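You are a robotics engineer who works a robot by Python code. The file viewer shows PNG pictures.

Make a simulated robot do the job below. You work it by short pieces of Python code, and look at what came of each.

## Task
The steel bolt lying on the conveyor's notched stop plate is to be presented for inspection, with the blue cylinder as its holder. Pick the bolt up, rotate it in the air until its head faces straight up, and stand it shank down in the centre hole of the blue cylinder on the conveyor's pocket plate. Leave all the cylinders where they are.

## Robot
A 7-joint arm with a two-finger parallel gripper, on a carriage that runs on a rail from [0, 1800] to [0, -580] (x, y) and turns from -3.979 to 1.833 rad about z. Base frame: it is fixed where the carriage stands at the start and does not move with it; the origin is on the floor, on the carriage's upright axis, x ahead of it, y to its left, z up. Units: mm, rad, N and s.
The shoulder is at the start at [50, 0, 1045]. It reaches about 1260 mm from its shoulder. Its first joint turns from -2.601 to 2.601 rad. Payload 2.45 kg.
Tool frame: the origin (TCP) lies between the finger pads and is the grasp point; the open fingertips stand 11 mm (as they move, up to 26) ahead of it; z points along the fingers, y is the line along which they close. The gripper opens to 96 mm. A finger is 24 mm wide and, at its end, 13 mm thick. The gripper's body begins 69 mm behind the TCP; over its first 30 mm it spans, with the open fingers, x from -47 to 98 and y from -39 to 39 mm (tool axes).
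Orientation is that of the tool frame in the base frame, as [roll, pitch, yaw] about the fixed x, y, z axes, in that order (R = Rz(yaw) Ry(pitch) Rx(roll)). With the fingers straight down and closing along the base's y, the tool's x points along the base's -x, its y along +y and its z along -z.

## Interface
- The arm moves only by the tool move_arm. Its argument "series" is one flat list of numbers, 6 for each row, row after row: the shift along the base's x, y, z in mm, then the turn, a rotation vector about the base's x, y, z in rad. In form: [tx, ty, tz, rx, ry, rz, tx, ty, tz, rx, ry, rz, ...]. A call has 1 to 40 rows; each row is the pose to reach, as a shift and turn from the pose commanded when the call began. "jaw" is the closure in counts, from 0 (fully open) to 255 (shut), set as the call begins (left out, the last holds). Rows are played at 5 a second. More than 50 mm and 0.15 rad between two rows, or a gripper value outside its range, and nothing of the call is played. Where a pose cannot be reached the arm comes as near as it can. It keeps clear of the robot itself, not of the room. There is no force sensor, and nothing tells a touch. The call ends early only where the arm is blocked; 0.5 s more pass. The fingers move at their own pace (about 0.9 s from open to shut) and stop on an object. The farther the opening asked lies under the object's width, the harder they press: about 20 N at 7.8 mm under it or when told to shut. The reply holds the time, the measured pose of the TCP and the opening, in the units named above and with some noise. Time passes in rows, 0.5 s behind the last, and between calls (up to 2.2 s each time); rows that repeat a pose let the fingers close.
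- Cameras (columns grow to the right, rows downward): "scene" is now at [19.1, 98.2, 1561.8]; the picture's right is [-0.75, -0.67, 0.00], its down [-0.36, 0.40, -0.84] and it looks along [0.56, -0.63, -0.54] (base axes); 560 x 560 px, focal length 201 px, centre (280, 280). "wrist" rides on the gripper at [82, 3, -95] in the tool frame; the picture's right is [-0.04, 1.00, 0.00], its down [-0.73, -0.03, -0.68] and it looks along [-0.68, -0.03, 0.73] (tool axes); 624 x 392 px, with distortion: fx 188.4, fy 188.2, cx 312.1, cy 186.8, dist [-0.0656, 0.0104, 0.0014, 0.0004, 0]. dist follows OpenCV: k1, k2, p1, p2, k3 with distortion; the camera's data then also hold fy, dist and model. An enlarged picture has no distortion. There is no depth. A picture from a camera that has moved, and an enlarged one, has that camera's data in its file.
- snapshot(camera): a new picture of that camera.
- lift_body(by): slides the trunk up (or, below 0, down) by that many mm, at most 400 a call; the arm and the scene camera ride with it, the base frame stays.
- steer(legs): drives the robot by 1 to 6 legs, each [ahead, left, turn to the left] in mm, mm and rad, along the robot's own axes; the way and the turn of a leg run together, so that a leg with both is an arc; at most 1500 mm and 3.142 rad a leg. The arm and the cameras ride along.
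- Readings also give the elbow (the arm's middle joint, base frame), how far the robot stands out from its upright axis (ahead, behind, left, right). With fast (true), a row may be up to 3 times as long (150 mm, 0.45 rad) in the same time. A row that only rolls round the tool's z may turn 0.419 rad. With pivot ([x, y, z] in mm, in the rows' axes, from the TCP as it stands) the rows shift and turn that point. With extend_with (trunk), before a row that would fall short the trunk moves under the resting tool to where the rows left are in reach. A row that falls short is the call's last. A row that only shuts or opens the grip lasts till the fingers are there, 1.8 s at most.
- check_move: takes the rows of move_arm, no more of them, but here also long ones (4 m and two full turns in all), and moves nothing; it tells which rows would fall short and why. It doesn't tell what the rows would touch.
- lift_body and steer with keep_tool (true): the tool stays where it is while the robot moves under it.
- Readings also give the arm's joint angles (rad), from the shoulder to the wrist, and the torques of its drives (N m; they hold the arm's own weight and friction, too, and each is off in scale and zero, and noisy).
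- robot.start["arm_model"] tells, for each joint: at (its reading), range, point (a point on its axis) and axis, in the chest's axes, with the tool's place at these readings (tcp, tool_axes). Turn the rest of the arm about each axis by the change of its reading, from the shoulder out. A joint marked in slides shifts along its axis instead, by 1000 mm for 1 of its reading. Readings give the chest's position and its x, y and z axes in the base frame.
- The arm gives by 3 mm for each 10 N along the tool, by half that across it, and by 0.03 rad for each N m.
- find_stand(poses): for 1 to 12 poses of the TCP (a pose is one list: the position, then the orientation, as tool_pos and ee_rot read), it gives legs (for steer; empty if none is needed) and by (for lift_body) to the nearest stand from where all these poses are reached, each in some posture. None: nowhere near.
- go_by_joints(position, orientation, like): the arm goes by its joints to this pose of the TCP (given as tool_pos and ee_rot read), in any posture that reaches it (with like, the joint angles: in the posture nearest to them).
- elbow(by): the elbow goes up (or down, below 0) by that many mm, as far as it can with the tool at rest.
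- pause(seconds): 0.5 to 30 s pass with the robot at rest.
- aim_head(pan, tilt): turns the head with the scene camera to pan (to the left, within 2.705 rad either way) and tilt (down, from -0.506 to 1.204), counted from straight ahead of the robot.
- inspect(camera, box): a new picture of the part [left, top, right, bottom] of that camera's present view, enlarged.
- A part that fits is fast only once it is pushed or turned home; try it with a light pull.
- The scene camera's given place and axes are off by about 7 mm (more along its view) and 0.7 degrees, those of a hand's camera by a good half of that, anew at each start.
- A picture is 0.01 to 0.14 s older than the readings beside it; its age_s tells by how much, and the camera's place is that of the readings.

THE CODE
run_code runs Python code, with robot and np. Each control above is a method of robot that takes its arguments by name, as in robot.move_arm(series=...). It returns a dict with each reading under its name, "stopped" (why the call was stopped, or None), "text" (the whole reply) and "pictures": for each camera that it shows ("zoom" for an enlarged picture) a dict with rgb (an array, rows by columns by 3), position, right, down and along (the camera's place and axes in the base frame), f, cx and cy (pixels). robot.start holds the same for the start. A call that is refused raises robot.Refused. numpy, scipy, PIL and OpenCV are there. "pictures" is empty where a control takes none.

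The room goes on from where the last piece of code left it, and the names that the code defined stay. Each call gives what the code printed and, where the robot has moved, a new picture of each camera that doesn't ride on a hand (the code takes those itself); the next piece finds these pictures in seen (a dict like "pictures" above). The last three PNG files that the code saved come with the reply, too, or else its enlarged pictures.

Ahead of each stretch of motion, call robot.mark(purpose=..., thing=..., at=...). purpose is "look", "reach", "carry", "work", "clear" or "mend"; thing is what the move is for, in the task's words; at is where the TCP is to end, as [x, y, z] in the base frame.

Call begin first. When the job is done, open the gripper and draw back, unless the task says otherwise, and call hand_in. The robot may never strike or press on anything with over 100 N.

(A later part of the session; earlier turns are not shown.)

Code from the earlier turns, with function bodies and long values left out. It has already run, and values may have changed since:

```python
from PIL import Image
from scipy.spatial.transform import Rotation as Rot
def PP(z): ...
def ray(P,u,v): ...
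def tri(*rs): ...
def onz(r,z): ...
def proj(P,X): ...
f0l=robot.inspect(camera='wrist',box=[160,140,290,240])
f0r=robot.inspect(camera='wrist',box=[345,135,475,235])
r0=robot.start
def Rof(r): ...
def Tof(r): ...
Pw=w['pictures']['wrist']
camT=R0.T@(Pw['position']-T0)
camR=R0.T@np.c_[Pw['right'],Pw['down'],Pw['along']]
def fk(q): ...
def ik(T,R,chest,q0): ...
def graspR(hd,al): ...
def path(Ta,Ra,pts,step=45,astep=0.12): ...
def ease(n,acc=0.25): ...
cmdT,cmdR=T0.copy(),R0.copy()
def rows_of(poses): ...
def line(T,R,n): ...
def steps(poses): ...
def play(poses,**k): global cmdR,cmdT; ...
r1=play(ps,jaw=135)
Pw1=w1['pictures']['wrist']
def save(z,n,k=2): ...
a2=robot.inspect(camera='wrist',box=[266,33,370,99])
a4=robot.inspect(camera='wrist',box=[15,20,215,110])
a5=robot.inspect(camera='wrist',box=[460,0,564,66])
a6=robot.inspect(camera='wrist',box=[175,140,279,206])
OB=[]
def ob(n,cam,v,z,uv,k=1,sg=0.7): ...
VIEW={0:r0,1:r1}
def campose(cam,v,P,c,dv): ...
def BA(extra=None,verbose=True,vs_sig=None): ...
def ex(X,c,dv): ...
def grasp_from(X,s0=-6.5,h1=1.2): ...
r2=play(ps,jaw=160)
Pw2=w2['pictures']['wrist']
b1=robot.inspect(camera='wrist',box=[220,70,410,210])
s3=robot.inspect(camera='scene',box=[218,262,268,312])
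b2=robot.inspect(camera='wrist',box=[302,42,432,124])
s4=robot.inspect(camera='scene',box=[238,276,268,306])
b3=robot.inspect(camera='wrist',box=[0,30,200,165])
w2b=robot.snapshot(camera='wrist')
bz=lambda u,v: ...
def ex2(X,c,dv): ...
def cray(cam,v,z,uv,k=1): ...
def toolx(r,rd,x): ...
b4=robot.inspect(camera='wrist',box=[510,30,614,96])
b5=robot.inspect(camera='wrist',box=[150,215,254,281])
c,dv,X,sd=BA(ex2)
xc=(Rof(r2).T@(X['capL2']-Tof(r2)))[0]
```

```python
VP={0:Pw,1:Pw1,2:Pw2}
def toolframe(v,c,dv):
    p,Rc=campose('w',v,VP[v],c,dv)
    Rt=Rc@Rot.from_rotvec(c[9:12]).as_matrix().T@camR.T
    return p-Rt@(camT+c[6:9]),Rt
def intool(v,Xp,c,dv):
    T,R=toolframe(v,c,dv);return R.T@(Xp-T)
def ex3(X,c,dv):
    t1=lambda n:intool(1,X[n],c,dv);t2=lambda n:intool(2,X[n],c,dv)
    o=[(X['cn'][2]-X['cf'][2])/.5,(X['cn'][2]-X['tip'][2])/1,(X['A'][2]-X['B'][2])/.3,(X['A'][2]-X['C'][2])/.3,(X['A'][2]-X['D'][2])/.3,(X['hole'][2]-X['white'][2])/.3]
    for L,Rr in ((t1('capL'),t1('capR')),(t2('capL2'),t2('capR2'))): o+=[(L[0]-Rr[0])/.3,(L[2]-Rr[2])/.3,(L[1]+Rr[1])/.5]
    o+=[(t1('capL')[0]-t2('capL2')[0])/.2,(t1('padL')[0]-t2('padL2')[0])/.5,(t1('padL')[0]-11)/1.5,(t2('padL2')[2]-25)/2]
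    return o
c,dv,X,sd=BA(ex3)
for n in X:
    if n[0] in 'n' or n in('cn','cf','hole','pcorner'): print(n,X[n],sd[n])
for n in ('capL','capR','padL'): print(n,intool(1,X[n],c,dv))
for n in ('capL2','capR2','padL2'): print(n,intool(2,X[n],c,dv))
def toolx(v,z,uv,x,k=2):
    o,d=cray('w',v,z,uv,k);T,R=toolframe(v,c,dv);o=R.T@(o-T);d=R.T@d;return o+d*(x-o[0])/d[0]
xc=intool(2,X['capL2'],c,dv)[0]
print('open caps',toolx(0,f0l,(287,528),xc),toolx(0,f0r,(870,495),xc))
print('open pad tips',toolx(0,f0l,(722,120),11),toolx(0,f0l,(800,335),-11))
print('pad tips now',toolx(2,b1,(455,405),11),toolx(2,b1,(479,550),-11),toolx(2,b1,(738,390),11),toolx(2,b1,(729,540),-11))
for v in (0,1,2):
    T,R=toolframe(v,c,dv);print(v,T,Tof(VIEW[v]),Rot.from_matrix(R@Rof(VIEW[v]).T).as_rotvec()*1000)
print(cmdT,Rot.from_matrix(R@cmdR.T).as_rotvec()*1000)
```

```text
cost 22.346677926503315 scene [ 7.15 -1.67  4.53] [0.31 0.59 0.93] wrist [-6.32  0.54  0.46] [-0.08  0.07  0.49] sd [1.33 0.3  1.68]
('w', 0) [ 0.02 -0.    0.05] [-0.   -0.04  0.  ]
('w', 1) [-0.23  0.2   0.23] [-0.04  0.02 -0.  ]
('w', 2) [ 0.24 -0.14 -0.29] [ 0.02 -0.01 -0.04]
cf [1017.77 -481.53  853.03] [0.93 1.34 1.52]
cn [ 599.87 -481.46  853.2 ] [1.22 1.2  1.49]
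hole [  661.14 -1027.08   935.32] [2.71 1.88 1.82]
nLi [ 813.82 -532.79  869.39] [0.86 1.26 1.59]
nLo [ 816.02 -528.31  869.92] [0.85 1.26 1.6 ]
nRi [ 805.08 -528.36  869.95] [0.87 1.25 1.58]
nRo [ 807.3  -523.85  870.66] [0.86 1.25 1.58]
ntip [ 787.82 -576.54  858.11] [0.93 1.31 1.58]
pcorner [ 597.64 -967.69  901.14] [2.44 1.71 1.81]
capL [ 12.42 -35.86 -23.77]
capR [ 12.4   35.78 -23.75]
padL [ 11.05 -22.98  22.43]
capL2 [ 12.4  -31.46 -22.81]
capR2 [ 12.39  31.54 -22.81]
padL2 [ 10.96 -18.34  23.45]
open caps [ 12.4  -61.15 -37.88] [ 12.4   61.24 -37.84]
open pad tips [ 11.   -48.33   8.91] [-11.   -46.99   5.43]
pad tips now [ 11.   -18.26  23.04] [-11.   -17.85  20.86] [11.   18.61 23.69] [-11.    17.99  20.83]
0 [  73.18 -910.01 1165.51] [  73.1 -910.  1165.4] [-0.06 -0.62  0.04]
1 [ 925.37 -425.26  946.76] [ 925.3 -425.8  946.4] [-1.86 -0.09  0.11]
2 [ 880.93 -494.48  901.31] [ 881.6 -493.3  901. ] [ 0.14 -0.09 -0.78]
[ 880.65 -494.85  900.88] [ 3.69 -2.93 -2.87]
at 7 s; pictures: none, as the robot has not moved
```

```python
top=np.mean([X[n] for n in ('nLi','nLo','nRi','nRo')],0);zp=(X['cn'][2]+X['cf'][2])/2
b=X['ntip']-top;b[2]=0;b/=np.linalg.norm(b);hd=np.arctan2(b[1],b[0])
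hc=top-0.6*b;hc[2]=zp+8.5
Rg=graspR(hd,np.radians(45));C1=hc+b*(-6.3+2.8);C1[2]=zp+1.0
Tg=C1-Rg@np.array([-12.3,0,25.3]);print(Tg,hc,np.degrees(hd))
def bez(Pts,R,n,acc=0.3):
    from math import comb
    Pts=np.array(Pts);m=len(Pts)-1;t=np.linspace(0,1,400)
    Cv=sum(comb(m,i)*((1-t)**(m-i)*t**i)[:,None]*Pts[i] for i in range(m+1))
    L=np.r_[0,np.cumsum(np.linalg.norm(np.diff(Cv,axis=0),axis=1))];L/=L[-1]
    rv=Rot.from_matrix(R@cmdR.T).as_rotvec()
    return [(np.array([np.interp(s,L,Cv[:,k]) for k in range(3)]),Rot.from_rotvec(rv*s).as_matrix()@cmdR) for s in ease(n,acc)]
Ta=Tg-Rg[:,2]*30
ps=bez([cmdT,Ta+(cmdT-Ta)*0.2+np.array([0,0,3]),Ta,Tg],Rg,9)
for T,R in ps:
    d=T+R@np.array([-12.3,0,25.3])-hc;print(round(d@b,1),round(d@Rg[:,1],1),round(d[2]+8.5,1))
robot.mark(purpose='reach',thing='steel bolt',at=[float(a) for a in Tg])
r3=play(ps)
Pw3=robot.snapshot(camera='wrist')['pictures']['wrist']
c1=robot.inspect(camera='wrist',box=[232,80,392,200]);save(c1,'c1')
s5=robot.inspect(camera='scene',box=[234,272,266,304]);save(s5,'s5')
```

```text
[ 816.23 -516.31  880.7 ] [ 810.81 -527.79  861.61] -115.25156525688395
-48.9 -46.4 21.4
-44.9 -38.9 22.1
-39.7 -29.1 22.6
-34.1 -19.4 22.4
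-27.6 -10.4 20.7
-20.0 -3.7 16.1
-11.9 -0.7 9.2
-5.8 -0.0 3.3
-3.5 -0.0 1.0
t: 9.6
tool_pos: [816.2, -517.6, 882.5]
ee_rot: [3.139, -0.788, -2.013]
width: 36.0
joint angles: [0.426, 1.559, 0.239, 0.215, -0.789, -1.576, -1.553]
joint torques: [-2.52, 30.32, -2.52, -3.49, -1.43, 0.4, 0.32]
elbow: [791.8, -335.6, 1035.8]
joints allow a turn about the tool's z of: [4.538, -1.396]
trunk travel left (down, up): [-550.0, 160.0]
robot x, y, heading: [-0.3, 0.5, 0.001]
stands out: [938.0, 218.0, 2010.0, 790.0]
chest position: [-0.2, 0.5, 1044.7]
chest axes: [[1.0, 0.0, 0.0], [0.0, 1.0, 0.0], [0.0, 0.0, 1.0]]
head pan, tilt: [-0.843, 0.565]
at 10 s; pictures: scene, c1.png, s5.png
```

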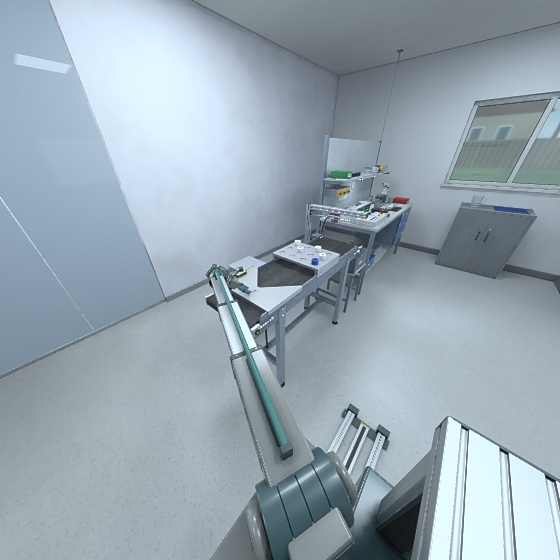

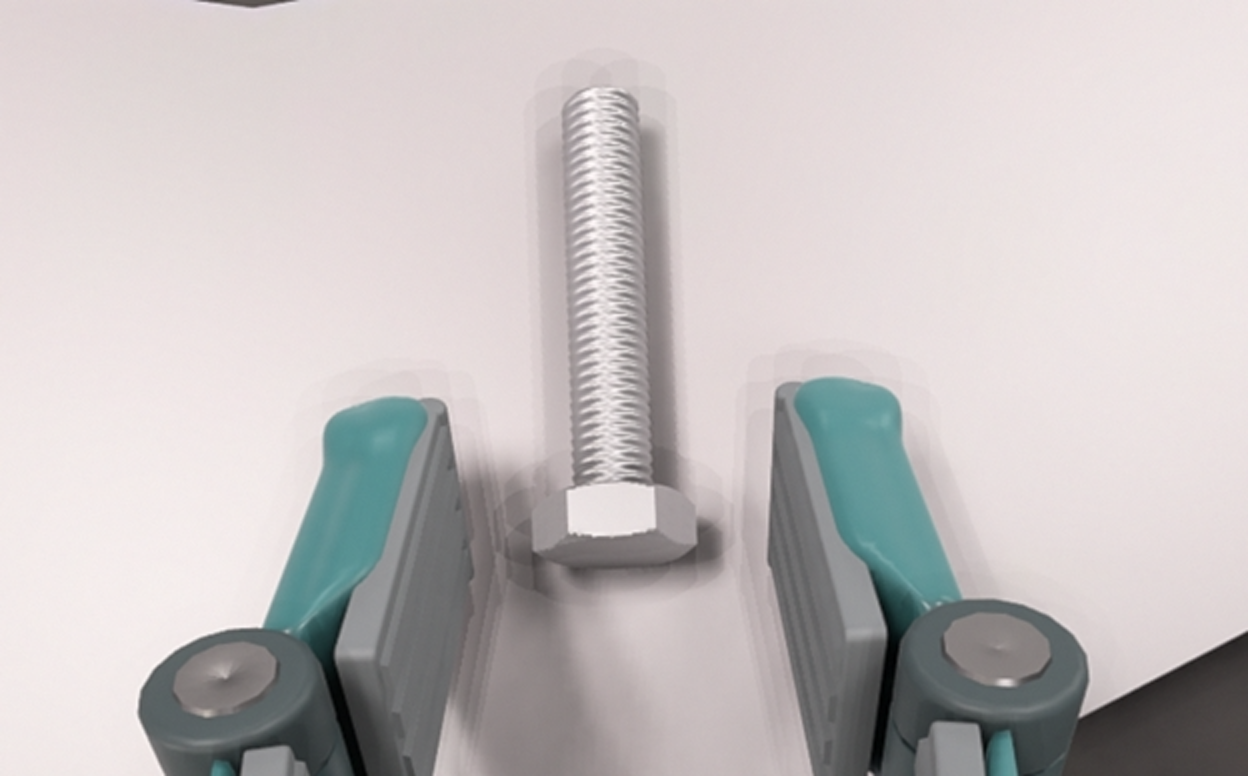

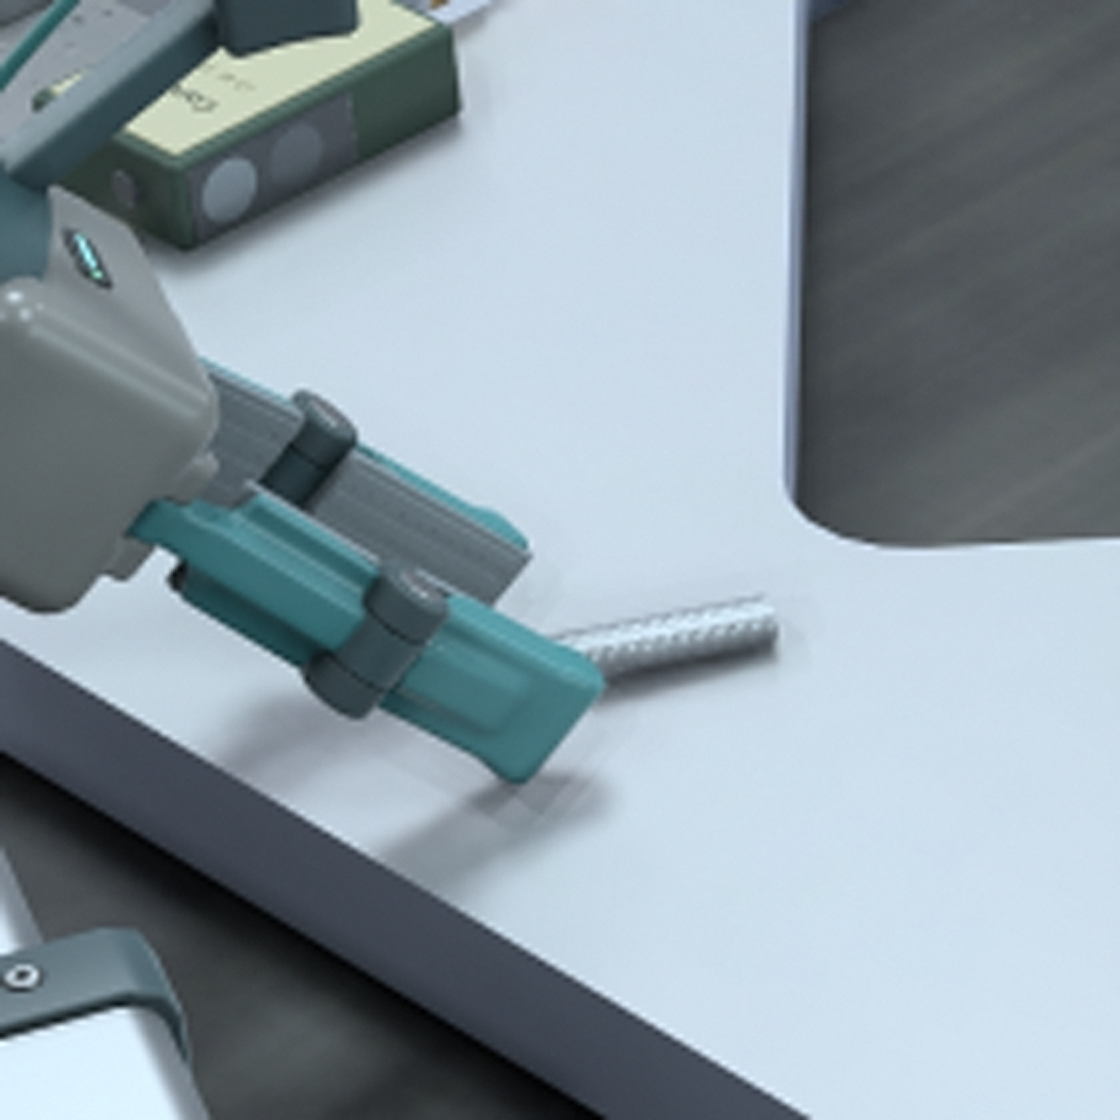

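```python
VP[3]=Pw3;VIEW[3]=r3
for n,uv in [('nRo',(656,528)),('nRi',(654,486)),('nLo',(568,532)),('nLi',(567,489)),('ntip',(600,108))]: ob(n,'w',3,c1,uv,2,2)
for n,a,bb in [('capR3',(424,588),(996,649)),('capL3',(324,412),(225,679)),('padL3',(531,553),(444,403))]:
    ob(n,'s',0,s5,a,2,2);ob(n,'w',3,c1,bb,2,1)
def ex4(X,c,dv):
    o=ex3(X,c,dv)
    for n in ('capR','capL','padL'): o+=list((intool(3,X[n+'3'],c,dv)-intool(2,X[n+'2'],c,dv))/.3)
    return o
c,dv,X,sd=BA(ex4)
T,R=toolframe(3,c,dv);print(T,cmdT,Rot.from_matrix(R@cmdR.T).as_rotvec()*1000)
top=np.mean([X[n] for n in ('nLi','nLo','nRi','nRo')],0);zp=(X['cn'][2]+X['cf'][2])/2
print(top,zp,'C1',T+R@np.array([-12.3,0,25.3]))
hc=top-0.6*b;hc[2]=top[2]-8.5
for s in (-3.2,0,3.2): print(intool(3,hc+s*b,c,dv))
print(intool(3,X['ntip'],c,dv),intool(3,X['padL3'],c,dv))
print('side corners',toolx(3,c1,(533,552),-6),toolx(3,c1,(533,511),-1.5))
```

```text
cost 25.97873370743608 scene [ 6.36 -1.33  6.62] [0.33 0.59 0.88] wrist [-6.57  0.58  0.6 ] [-0.1   0.06  0.47] sd [1.31 0.3  1.63]
('w', 0) [ 0.05 -0.    0.07] [ 0.01 -0.05 -0.01]
('w', 1) [-0.13  0.16  0.32] [-0.05  0.01  0.01]
('w', 2) [ 0.45 -0.18 -0.18] [ 0.01 -0.02 -0.04]
('w', 3) [-0.35  0.08 -0.21] [0.01 0.03 0.  ]
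[ 815.95 -516.96  882.67] [ 816.23 -516.31  880.7 ] [-4.33  4.45 -1.52]
[ 810.99 -528.24  870.01] 853.1014657114861 C1 [ 811.9  -525.38  856.14]
[-9.06 -0.38 20.94]
[-6.82 -0.39 23.21]
[-4.57 -0.39 25.49]
[28.57 -0.44 63.78] [ 10.69 -18.42  23.52]
side corners [-6.   -9.88 17.85] [-1.5  -9.53 19.64]
at 10 s; pictures: none, as the robot has not moved
```

```python
Tg2=cmdT+np.array([0,0,-2.0])
robot.mark(purpose='reach',thing='steel bolt',at=[float(a) for a in Tg2])
r4=play([(Tg2,cmdR)])
r4=play([(Tg2,cmdR)],jaw=255)
Pw4=robot.snapshot(camera='wrist')['pictures']['wrist'];VP[4]=Pw4
d1=robot.inspect(camera='wrist',box=[232,80,392,200]);save(d1,'d1')
s6=robot.inspect(camera='scene',box=[234,272,266,304]);save(s6,'s6')
print(toolframe(4,c,dv)[0])
```

```text
t: 10.1
tool_pos: [816.8, -516.7, 880.2]
ee_rot: [3.139, -0.788, -2.015]
width: 36.0
joint angles: [0.426, 1.557, 0.239, 0.215, -0.789, -1.574, -1.552]
joint torques: [-0.72, 30.45, -2.6, -2.18, -1.28, 0.18, 0.08]
elbow: [790.4, -340.4, 1033.4]
joints allow a turn about the tool's z of: [4.538, -1.396]
trunk travel left (down, up): [-550.0, 160.0]
robot x, y, heading: [-0.3, 0.5, 0.001]
stands out: [938.0, 218.0, 2010.0, 790.0]
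chest position: [-0.2, 0.5, 1044.7]
chest axes: [[1.0, 0.0, 0.0], [0.0, 1.0, 0.0], [0.0, 0.0, 1.0]]
head pan, tilt: [-0.843, 0.565]
t: 10.9
tool_pos: [817.2, -517.0, 880.6]
ee_rot: [-3.14, -0.783, -2.014]
width: 19.5
joint angles: [0.428, 1.559, 0.239, 0.215, -0.784, -1.573, -1.552]
joint torques: [-1.38, 29.99, -0.87, -2.8, -1.53, 0.01, 0.01]
elbow: [790.7, -336.0, 1035.2]
joints allow a turn about the tool's z of: [4.538, -1.396]
trunk travel left (down, up): [-550.0, 160.0]
robot x, y, heading: [-0.3, 0.5, 0.001]
stands out: [938.0, 219.0, 2010.0, 790.0]
chest position: [-0.2, 0.5, 1044.7]
chest axes: [[1.0, 0.0, 0.0], [0.0, 1.0, 0.0], [0.0, 0.0, 1.0]]
head pan, tilt: [-0.843, 0.565]
[ 816.98 -518.31  880.13]
at 11 s; pictures: scene, d1.png, s6.png
```

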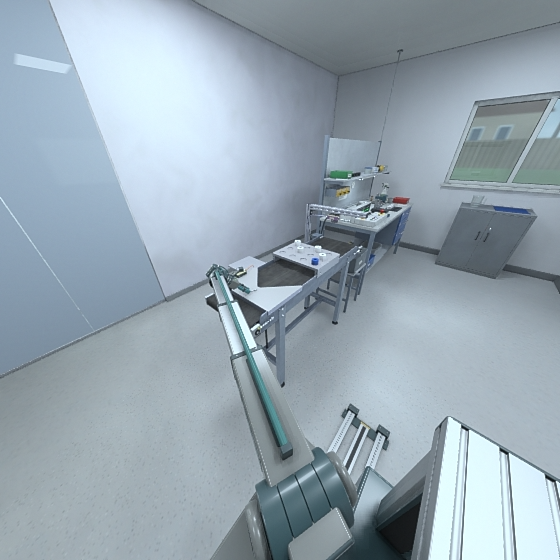

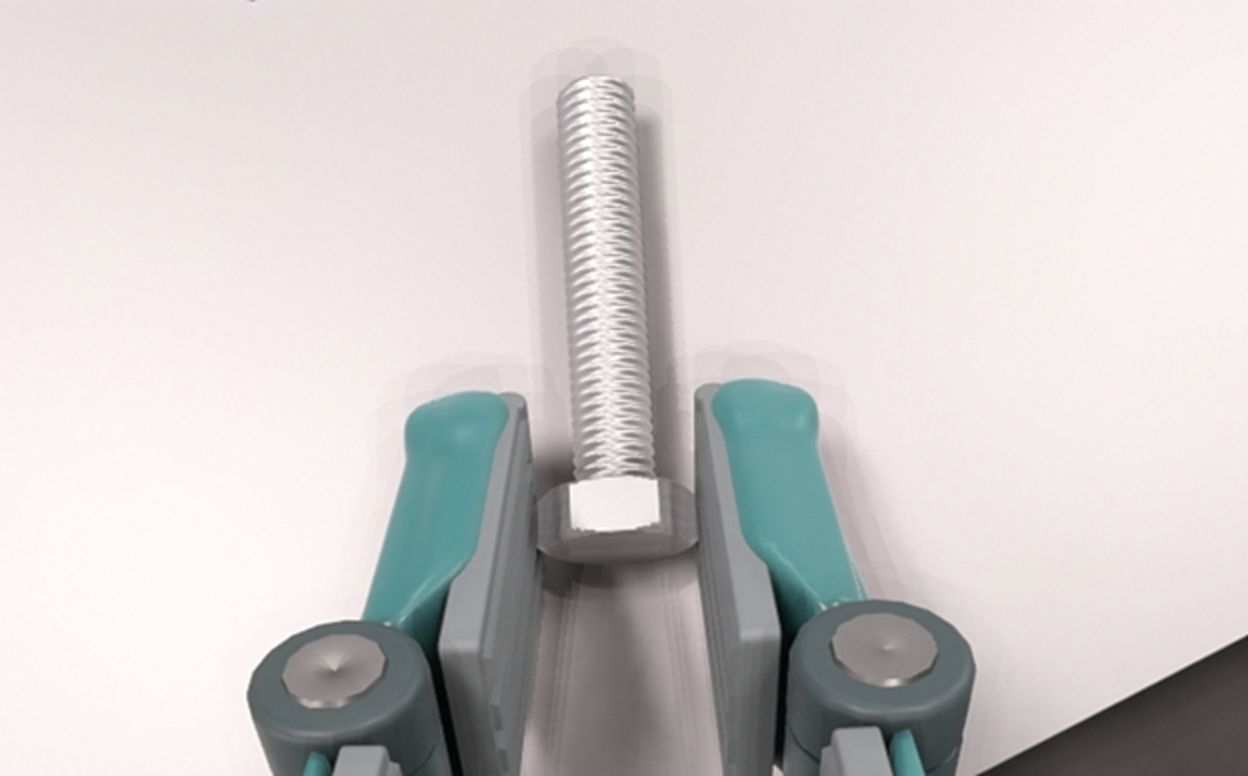

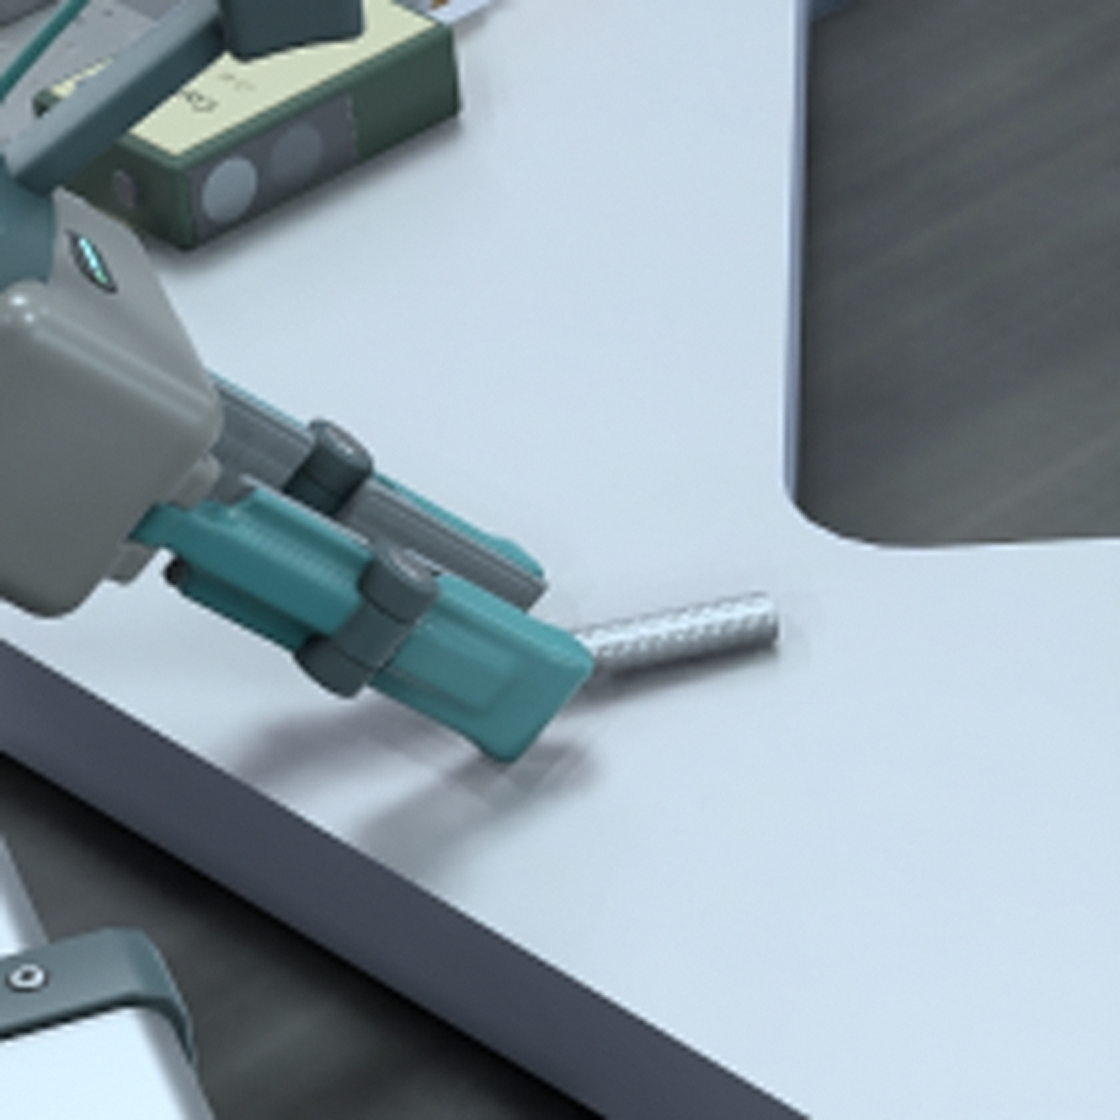

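```python
T4,R4=toolframe(4,c,dv)
# bolt in the tool frame
hcT=intool(4,hc,c,dv);tipT=intool(4,X['ntip'],c,dv);print(hcT,tipT)
hcT[1]=0;tipT[1]=-0.5
def placeR(dT,psi):
    dT=dT/np.linalg.norm(dT)
    h=np.array([0,0,1.])-dT*dT[2];h/=np.linalg.norm(h)
    A=np.c_[dT,h,np.cross(dT,h)]
    dW=np.array([0,0,-1.]);hW=np.array([np.cos(psi),np.sin(psi),0])
    return np.c_[dW,hW,np.cross(dW,hW)]@A.T
hole=X['hole'].copy();DY=-400
for psi in (0,15,30,45):
    Rp=placeR(tipT-hcT,np.radians(psi))
    Tl=hole+np.array([0,-DY,38])-Rp@tipT
    rv=Rot.from_matrix(Rp@cmdR.T).as_rotvec()
    q=np.array(r4['joint angles']);print(psi,Tl,np.linalg.norm(rv))
    for s in (.25,.5,.75,1):
        q=ik(cmdT+s*(Tl-cmdT),Rot.from_rotvec(rv*s).as_matrix()@cmdR,np.array([0,0,1044.7]),q);print('  ',q)
    print('  in',ik(Tl-np.array([0,0,78]),Rp,np.array([0,0,1044.7]),q))
```

```text
[-5.42  1.2  20.9 ] [30.23  1.18 61.24]
0 [ 644.76 -627.16 1038.98] 1.8255505312236202
   [ 0.54  1.65  0.21  0.21 -0.45 -1.56 -1.39]
   [ 0.67  1.72  0.2   0.2  -0.1  -1.51 -1.23]
   [ 0.81  1.76  0.18  0.18  0.24 -1.44 -1.09]
   [ 0.95  1.77  0.16  0.16  0.59 -1.34 -0.94]
  in [ 0.95  1.67  0.16  0.16  0.6  -1.26 -1.  ]
15 [ 645.35 -631.8  1038.98] 1.7052443167393454
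   [ 0.55  1.65  0.21  0.21 -0.43 -1.57 -1.46]
   [ 0.69  1.72  0.2   0.2  -0.06 -1.56 -1.38]
   [ 0.83  1.76  0.19  0.19  0.31 -1.54 -1.28]
   [ 0.97  1.76  0.18  0.18  0.68 -1.5  -1.18]
  in [ 0.97  1.67  0.18  0.18  0.68 -1.42 -1.24]
30 [ 647.12 -636.12 1038.98] 1.609723867267052
   [ 0.55  1.65  0.22  0.22 -0.42 -1.58 -1.54]
   [ 0.69  1.72  0.21  0.21 -0.04 -1.6  -1.51]
   [ 0.84  1.75  0.2   0.2   0.35 -1.64 -1.47]
   [ 0.98  1.75  0.2   0.2   0.73 -1.66 -1.39]
  in [ 0.98  1.66  0.2   0.2   0.72 -1.6  -1.45]
45 [ 649.94 -639.84 1038.98] 1.543906512126372
   [ 0.55  1.65  0.22  0.22 -0.41 -1.59 -1.61]
   [ 0.7   1.72  0.21  0.21 -0.03 -1.65 -1.65]
   [ 0.84  1.75  0.22  0.22  0.36 -1.74 -1.65]
   [ 0.98  1.74  0.22  0.22  0.74 -1.83 -1.59]
  in [ 0.98  1.66  0.22  0.22  0.72 -1.76 -1.64]
at 11 s; pictures: none, as the robot has not moved
```

```python
psi=np.radians(15);Rp=placeR(tipT-hcT,psi)
Tl=hole+np.array([0,-DY,38])-Rp@tipT
n=19
pp=bez([cmdT,cmdT+np.array([0,0,110]),Tl+np.array([70,45,8]),Tl],Rp,n,0.3)
rv=Rot.from_matrix(Rp@cmdR.T).as_rotvec();sr=np.r_[0,0,ease(n-2,0.25)]
ps=[(p[0],Rot.from_rotvec(rv*s).as_matrix()@cmdR) for p,s in zip(pp,sr)]
print(steps(ps));print([round(float((T+R@tipT)[2])) for T,R in ps])
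print(robot.check_move(series=rows_of(ps))['text'])
robot.mark(purpose='carry',thing='steel bolt',at=[float(a) for a in Tl])
r5=play(ps)
Pw5=robot.snapshot(camera='wrist')['pictures']['wrist'];VP[5]=Pw5
e1=robot.inspect(camera='wrist',box=[232,80,392,200]);save(e1,'e1')
u=proj(PP(robot.snapshot(camera='scene')),Tl);print(u)
s7=robot.inspect(camera='scene',box=[int(u[0]-25),int(u[1]-25),int(u[0]+25),int(u[1]+25)]);save(s7,'s7')
Image.fromarray(Pw5['rgb']).resize((1248,784),Image.LANCZOS).save('w5.png')
```

```text
(np.float64(19.58442985398788), 0.12232699499306171)
[859, 867, 878, 891, 903, 915, 925, 934, 942, 949, 955, 960, 964, 968, 970, 972, 973, 973, 973]
every row is in reach
t: 15.1
tool_pos: [645.6, -631.4, 1040.3]
ee_rot: [3.134, 0.727, -2.895]
width: 19.5
joint angles: [0.972, 1.763, 0.194, 0.171, 0.679, -1.496, -1.18]
joint torques: [-1.62, 28.09, 5.4, 3.7, 0.78, 0.69, 0.16]
elbow: [452.2, -587.8, 1183.1]
joints allow a turn about the tool's z of: [4.189, -1.745]
trunk travel left (down, up): [-550.0, 160.0]
robot x, y, heading: [-0.3, 0.5, 0.001]
stands out: [677.0, 219.0, 2010.0, 790.0]
chest position: [-0.2, 0.5, 1044.7]
chest axes: [[1.0, 0.0, 0.0], [0.0, 1.0, 0.0001], [0.0, -0.0001, 1.0]]
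head pan, tilt: [-0.843, 0.565]
[283.45 266.38]
at 15 s; pictures: scene, e1.png, s7.png, w5.png
```

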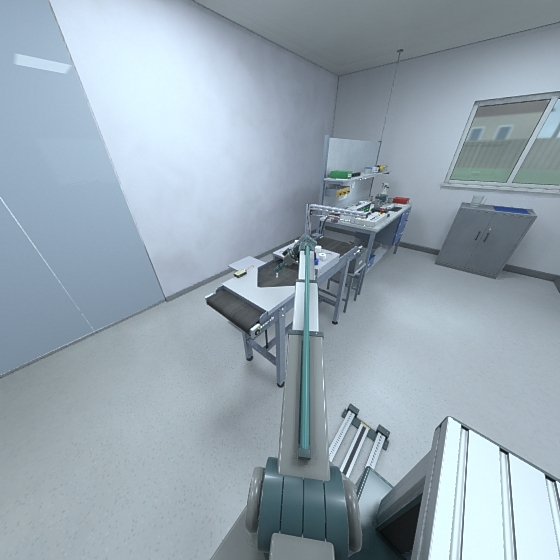

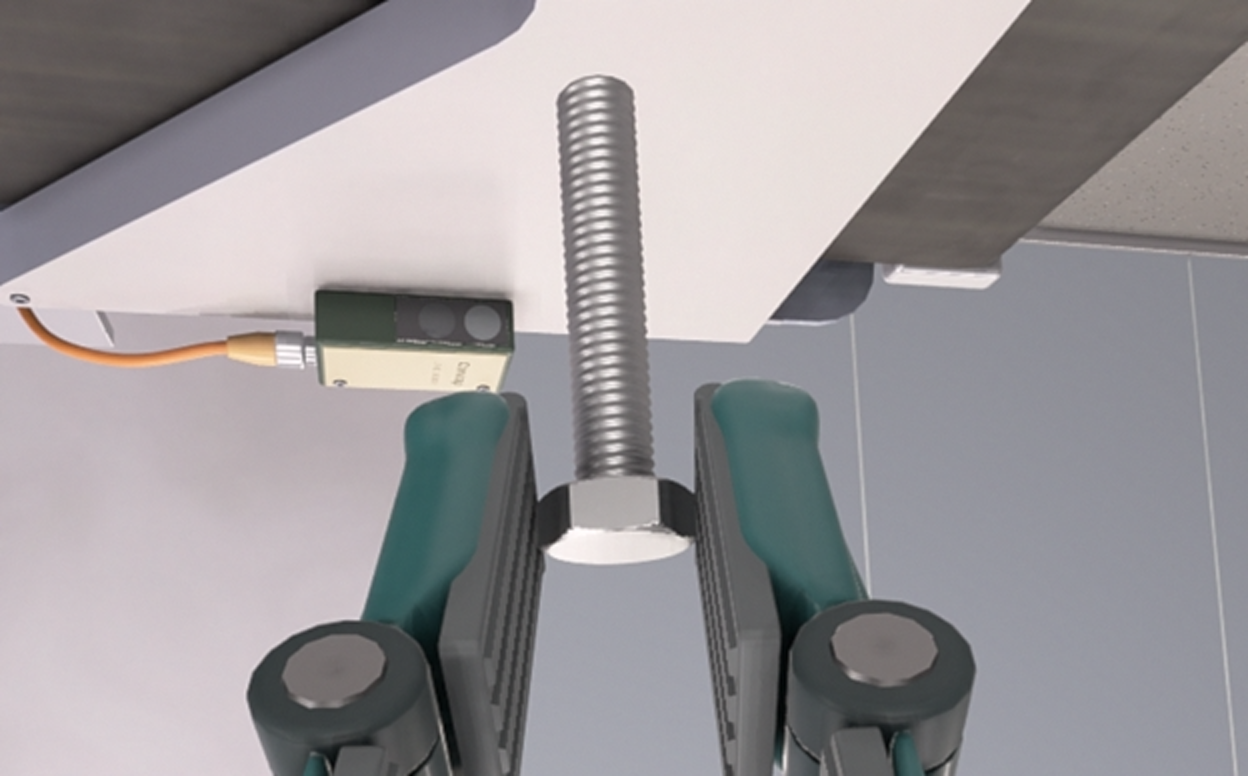

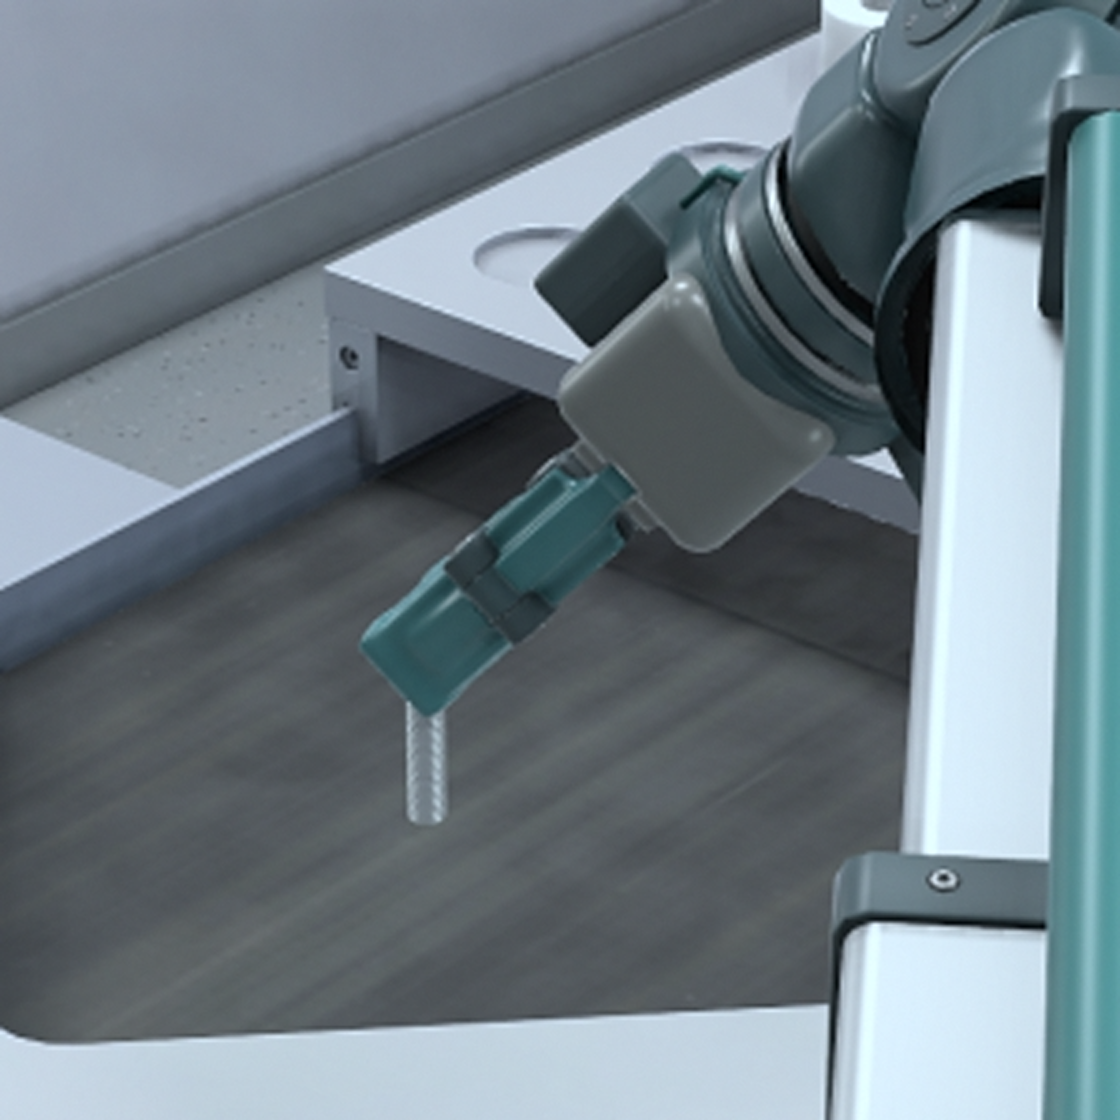

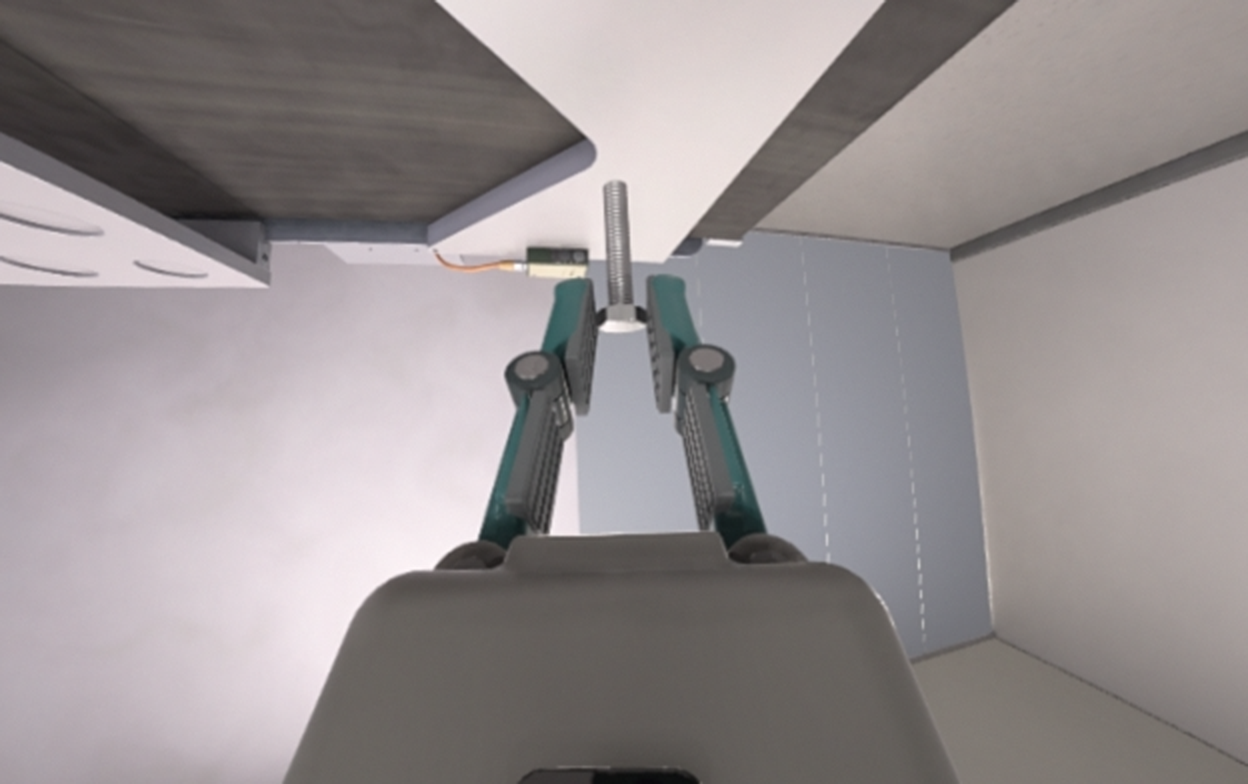

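```python
robot.mark(purpose='carry',thing='steel bolt',at=[float(a) for a in Tl+np.array([0,DY,0])])
r6=robot.steer(legs=[[0,DY,0]]);print(r6['text'])
Pw6=robot.snapshot(camera='wrist')['pictures']['wrist'];VP[6]=Pw6
Image.fromarray(Pw6['rgb']).resize((1248,784),Image.LANCZOS).save('w6.png')
g1=robot.inspect(camera='wrist',box=[200,0,420,140]);save(g1,'g1')
Ps6=PP(robot.snapshot(camera='scene'));u=proj(Ps6,hole+np.array([0,0,25]));print(u,Ps6['position'])
s8=robot.inspect(camera='scene',box=[int(u[0]-22),int(u[1]-22),int(u[0]+22),int(u[1]+22)]);save(s8,'s8')
```

```text
t: 17.8
tool_pos: [643.7, -1020.6, 1039.8]
ee_rot: [3.133, 0.727, -2.901]
width: 19.5
joint angles: [0.97, 1.763, 0.194, 0.171, 0.677, -1.496, -1.178]
joint torques: [-1.15, 27.35, 6.13, 3.61, 0.76, 0.53, 0.12]
elbow: [447.7, -976.9, 1184.9]
trunk travel left (down, up): [-550.0, 160.0]
robot x, y, heading: [1.3, -387.7, -0.005]
stands out: [677.0, 219.0, 2398.0, 726.0]
chest position: [-0.8, -386.8, 1044.7]
chest axes: [[1.0, -0.0035, 0.0], [0.0035, 1.0, 0.0002], [0.0, -0.0002, 1.0]]
head pan, tilt: [-0.843, 0.565]
[281.5  277.03] [  19.8 -288.9 1561.8]
at 18 s; pictures: scene, w6.png, g1.png, s8.png
```

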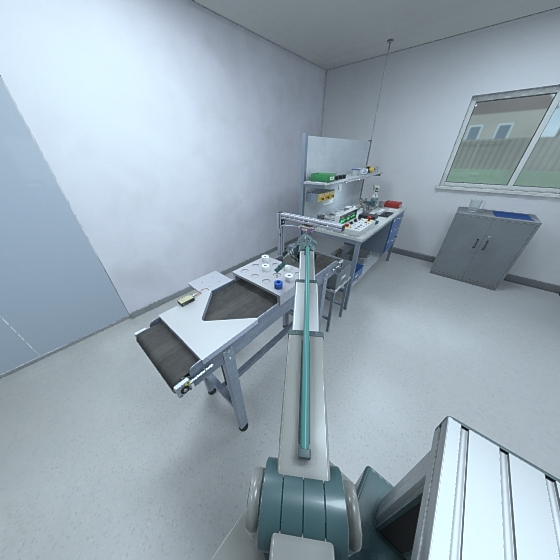

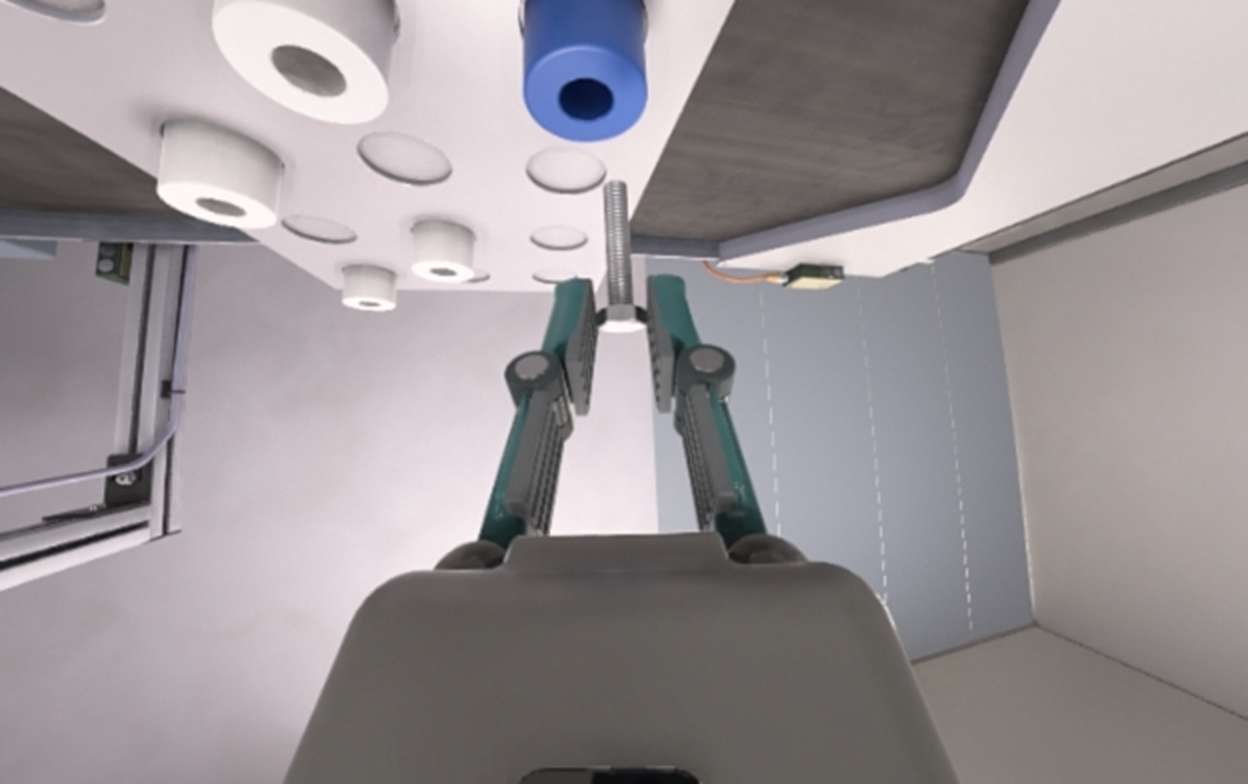

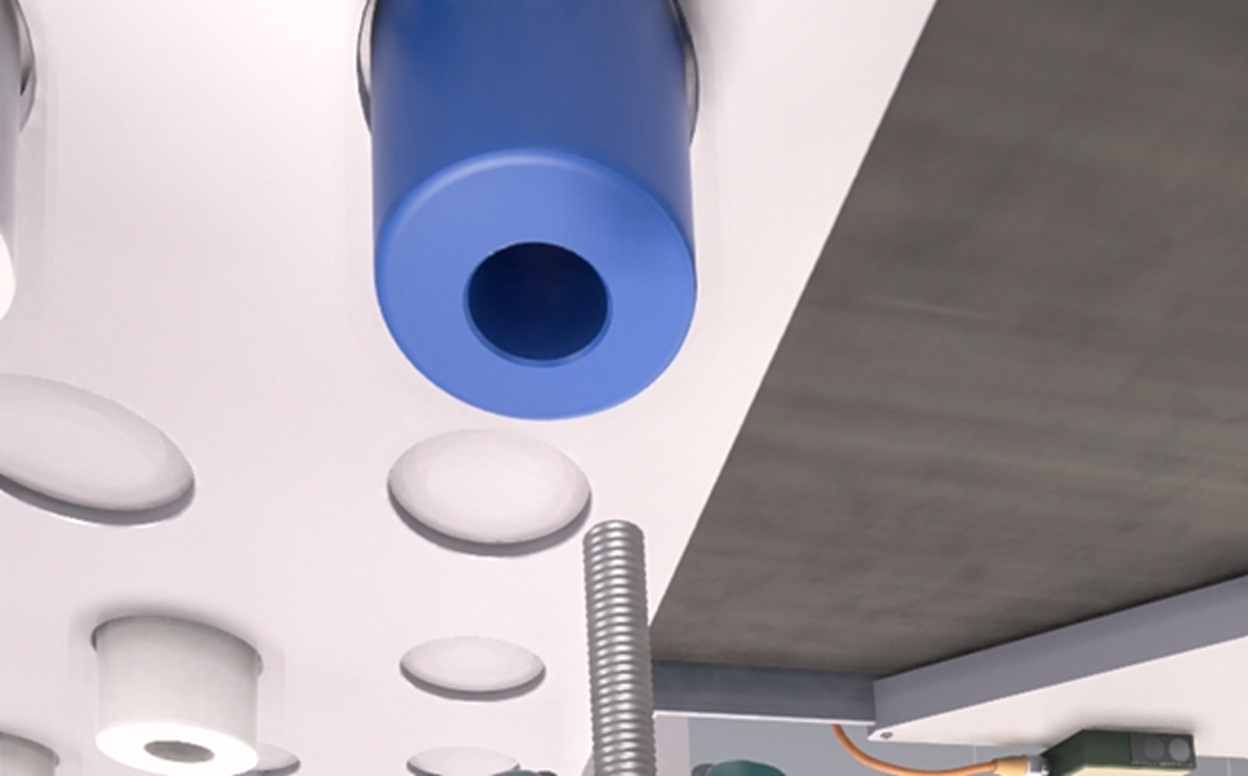

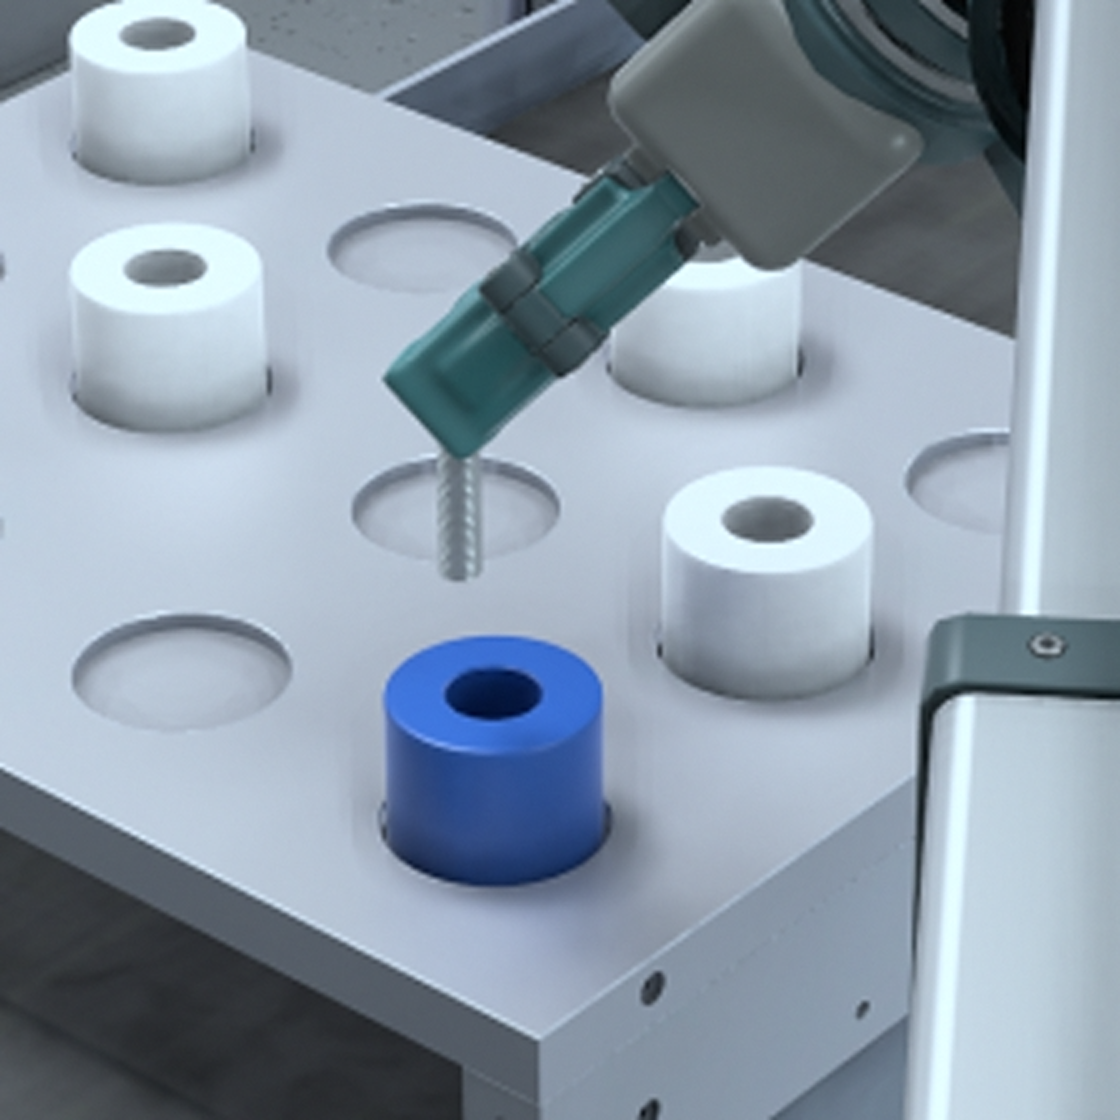

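```python
G=lambda uv:cray('w',6,g1,uv,2);S=lambda uv:cray('s',6,s8,uv,2)
Hh,e=tri(G((538,305)),S((494,693)));print('hole',Hh,e)
tp,e=tri(G((613,535)),S((460,569)));print('tip',tp,e)
print('white far',tri(G((179,751)),S((165,268))))
print('pocket',tri(G((491,494)),S((182,671))))
def circ(p):
    p=np.array(p);A=np.c_[2*p[:,:2],np.ones(len(p))];s=np.linalg.lstsq(A,(p[:,:2]**2).sum(1),rcond=None)[0]
    return s[:2],2*np.sqrt(s[2]+s[:2]@s[:2])
for z in (933,935,937):
    print(z,'w hole',circ([onz(G(a),z) for a in [(464,298),(612,305),(538,240),(540,367)]]),'s hole',circ([onz(S(a),z) for a in [(444,694),(544,693),(494,666),(494,720)]]),
     'w out',circ([onz(G(a),z) for a in [(375,275),(696,285),(535,148),(545,420)]]),'s out',circ([onz(S(a),z) for a in [(384,695),(603,693),(494,635),(494,755)]]))
T6,R6=toolframe(6,c,dv);print(T6,'tip by hand',T6+R6@tipT,'head',T6+R6@hcT,'axis',R6@(tipT-hcT))
g2=robot.inspect(camera='wrist',box=[240,55,344,121]);save(g2,'g2')
g3=robot.inspect(camera='wrist',box=[232,80,392,200]);save(g3,'g3')
s9=robot.inspect(camera='scene',box=[265,266,290,291]);save(s9,'s9')
```

```text
hole [  662.39 -1027.52   934.06] [0.19008456045971464, 0.19008456045955632]
tip [  662.61 -1017.02   971.56] [0.3427179259923524, 0.34271792599213013]
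white far (array([  863.8 , -1128.36,   933.03]), [0.2531728266861473, 0.2531728266859994])
pocket (array([  762.32, -1027.62,   898.31]), [0.8854079853378052, 0.885407985337656])
933 w hole (array([  663.89, -1027.2 ]), np.float64(23.64067818335648)) s hole (array([  663.81, -1028.99]), np.float64(22.670189322744918)) w out (array([  663.47, -1027.26]), np.float64(49.911403999837596)) s out (array([  663.59, -1028.57]), np.float64(49.9772736398953))
935 w hole (array([  661.74, -1027.51]), np.float64(23.267776178788953)) s hole (array([  661.75, -1026.66]), np.float64(22.59780375443638)) w out (array([  661.33, -1027.58]), np.float64(49.12411429279627)) s out (array([  661.53, -1026.23]), np.float64(49.817696967949736))
937 w hole (array([  659.59, -1027.83]), np.float64(22.894874174258693)) s hole (array([  659.69, -1024.33]), np.float64(22.525418185699547)) w out (array([  659.19, -1027.89]), np.float64(48.33682458580349)) s out (array([  659.47, -1023.9 ]), np.float64(49.65812029590657))
[  643.99 -1021.33  1038.75] tip by hand [  661.23 -1016.91   972.81] head [  661.31 -1016.85  1026.64] axis [ -0.08  -0.06 -53.83]
at 18 s; pictures: g2.png, g3.png, s9.png
```

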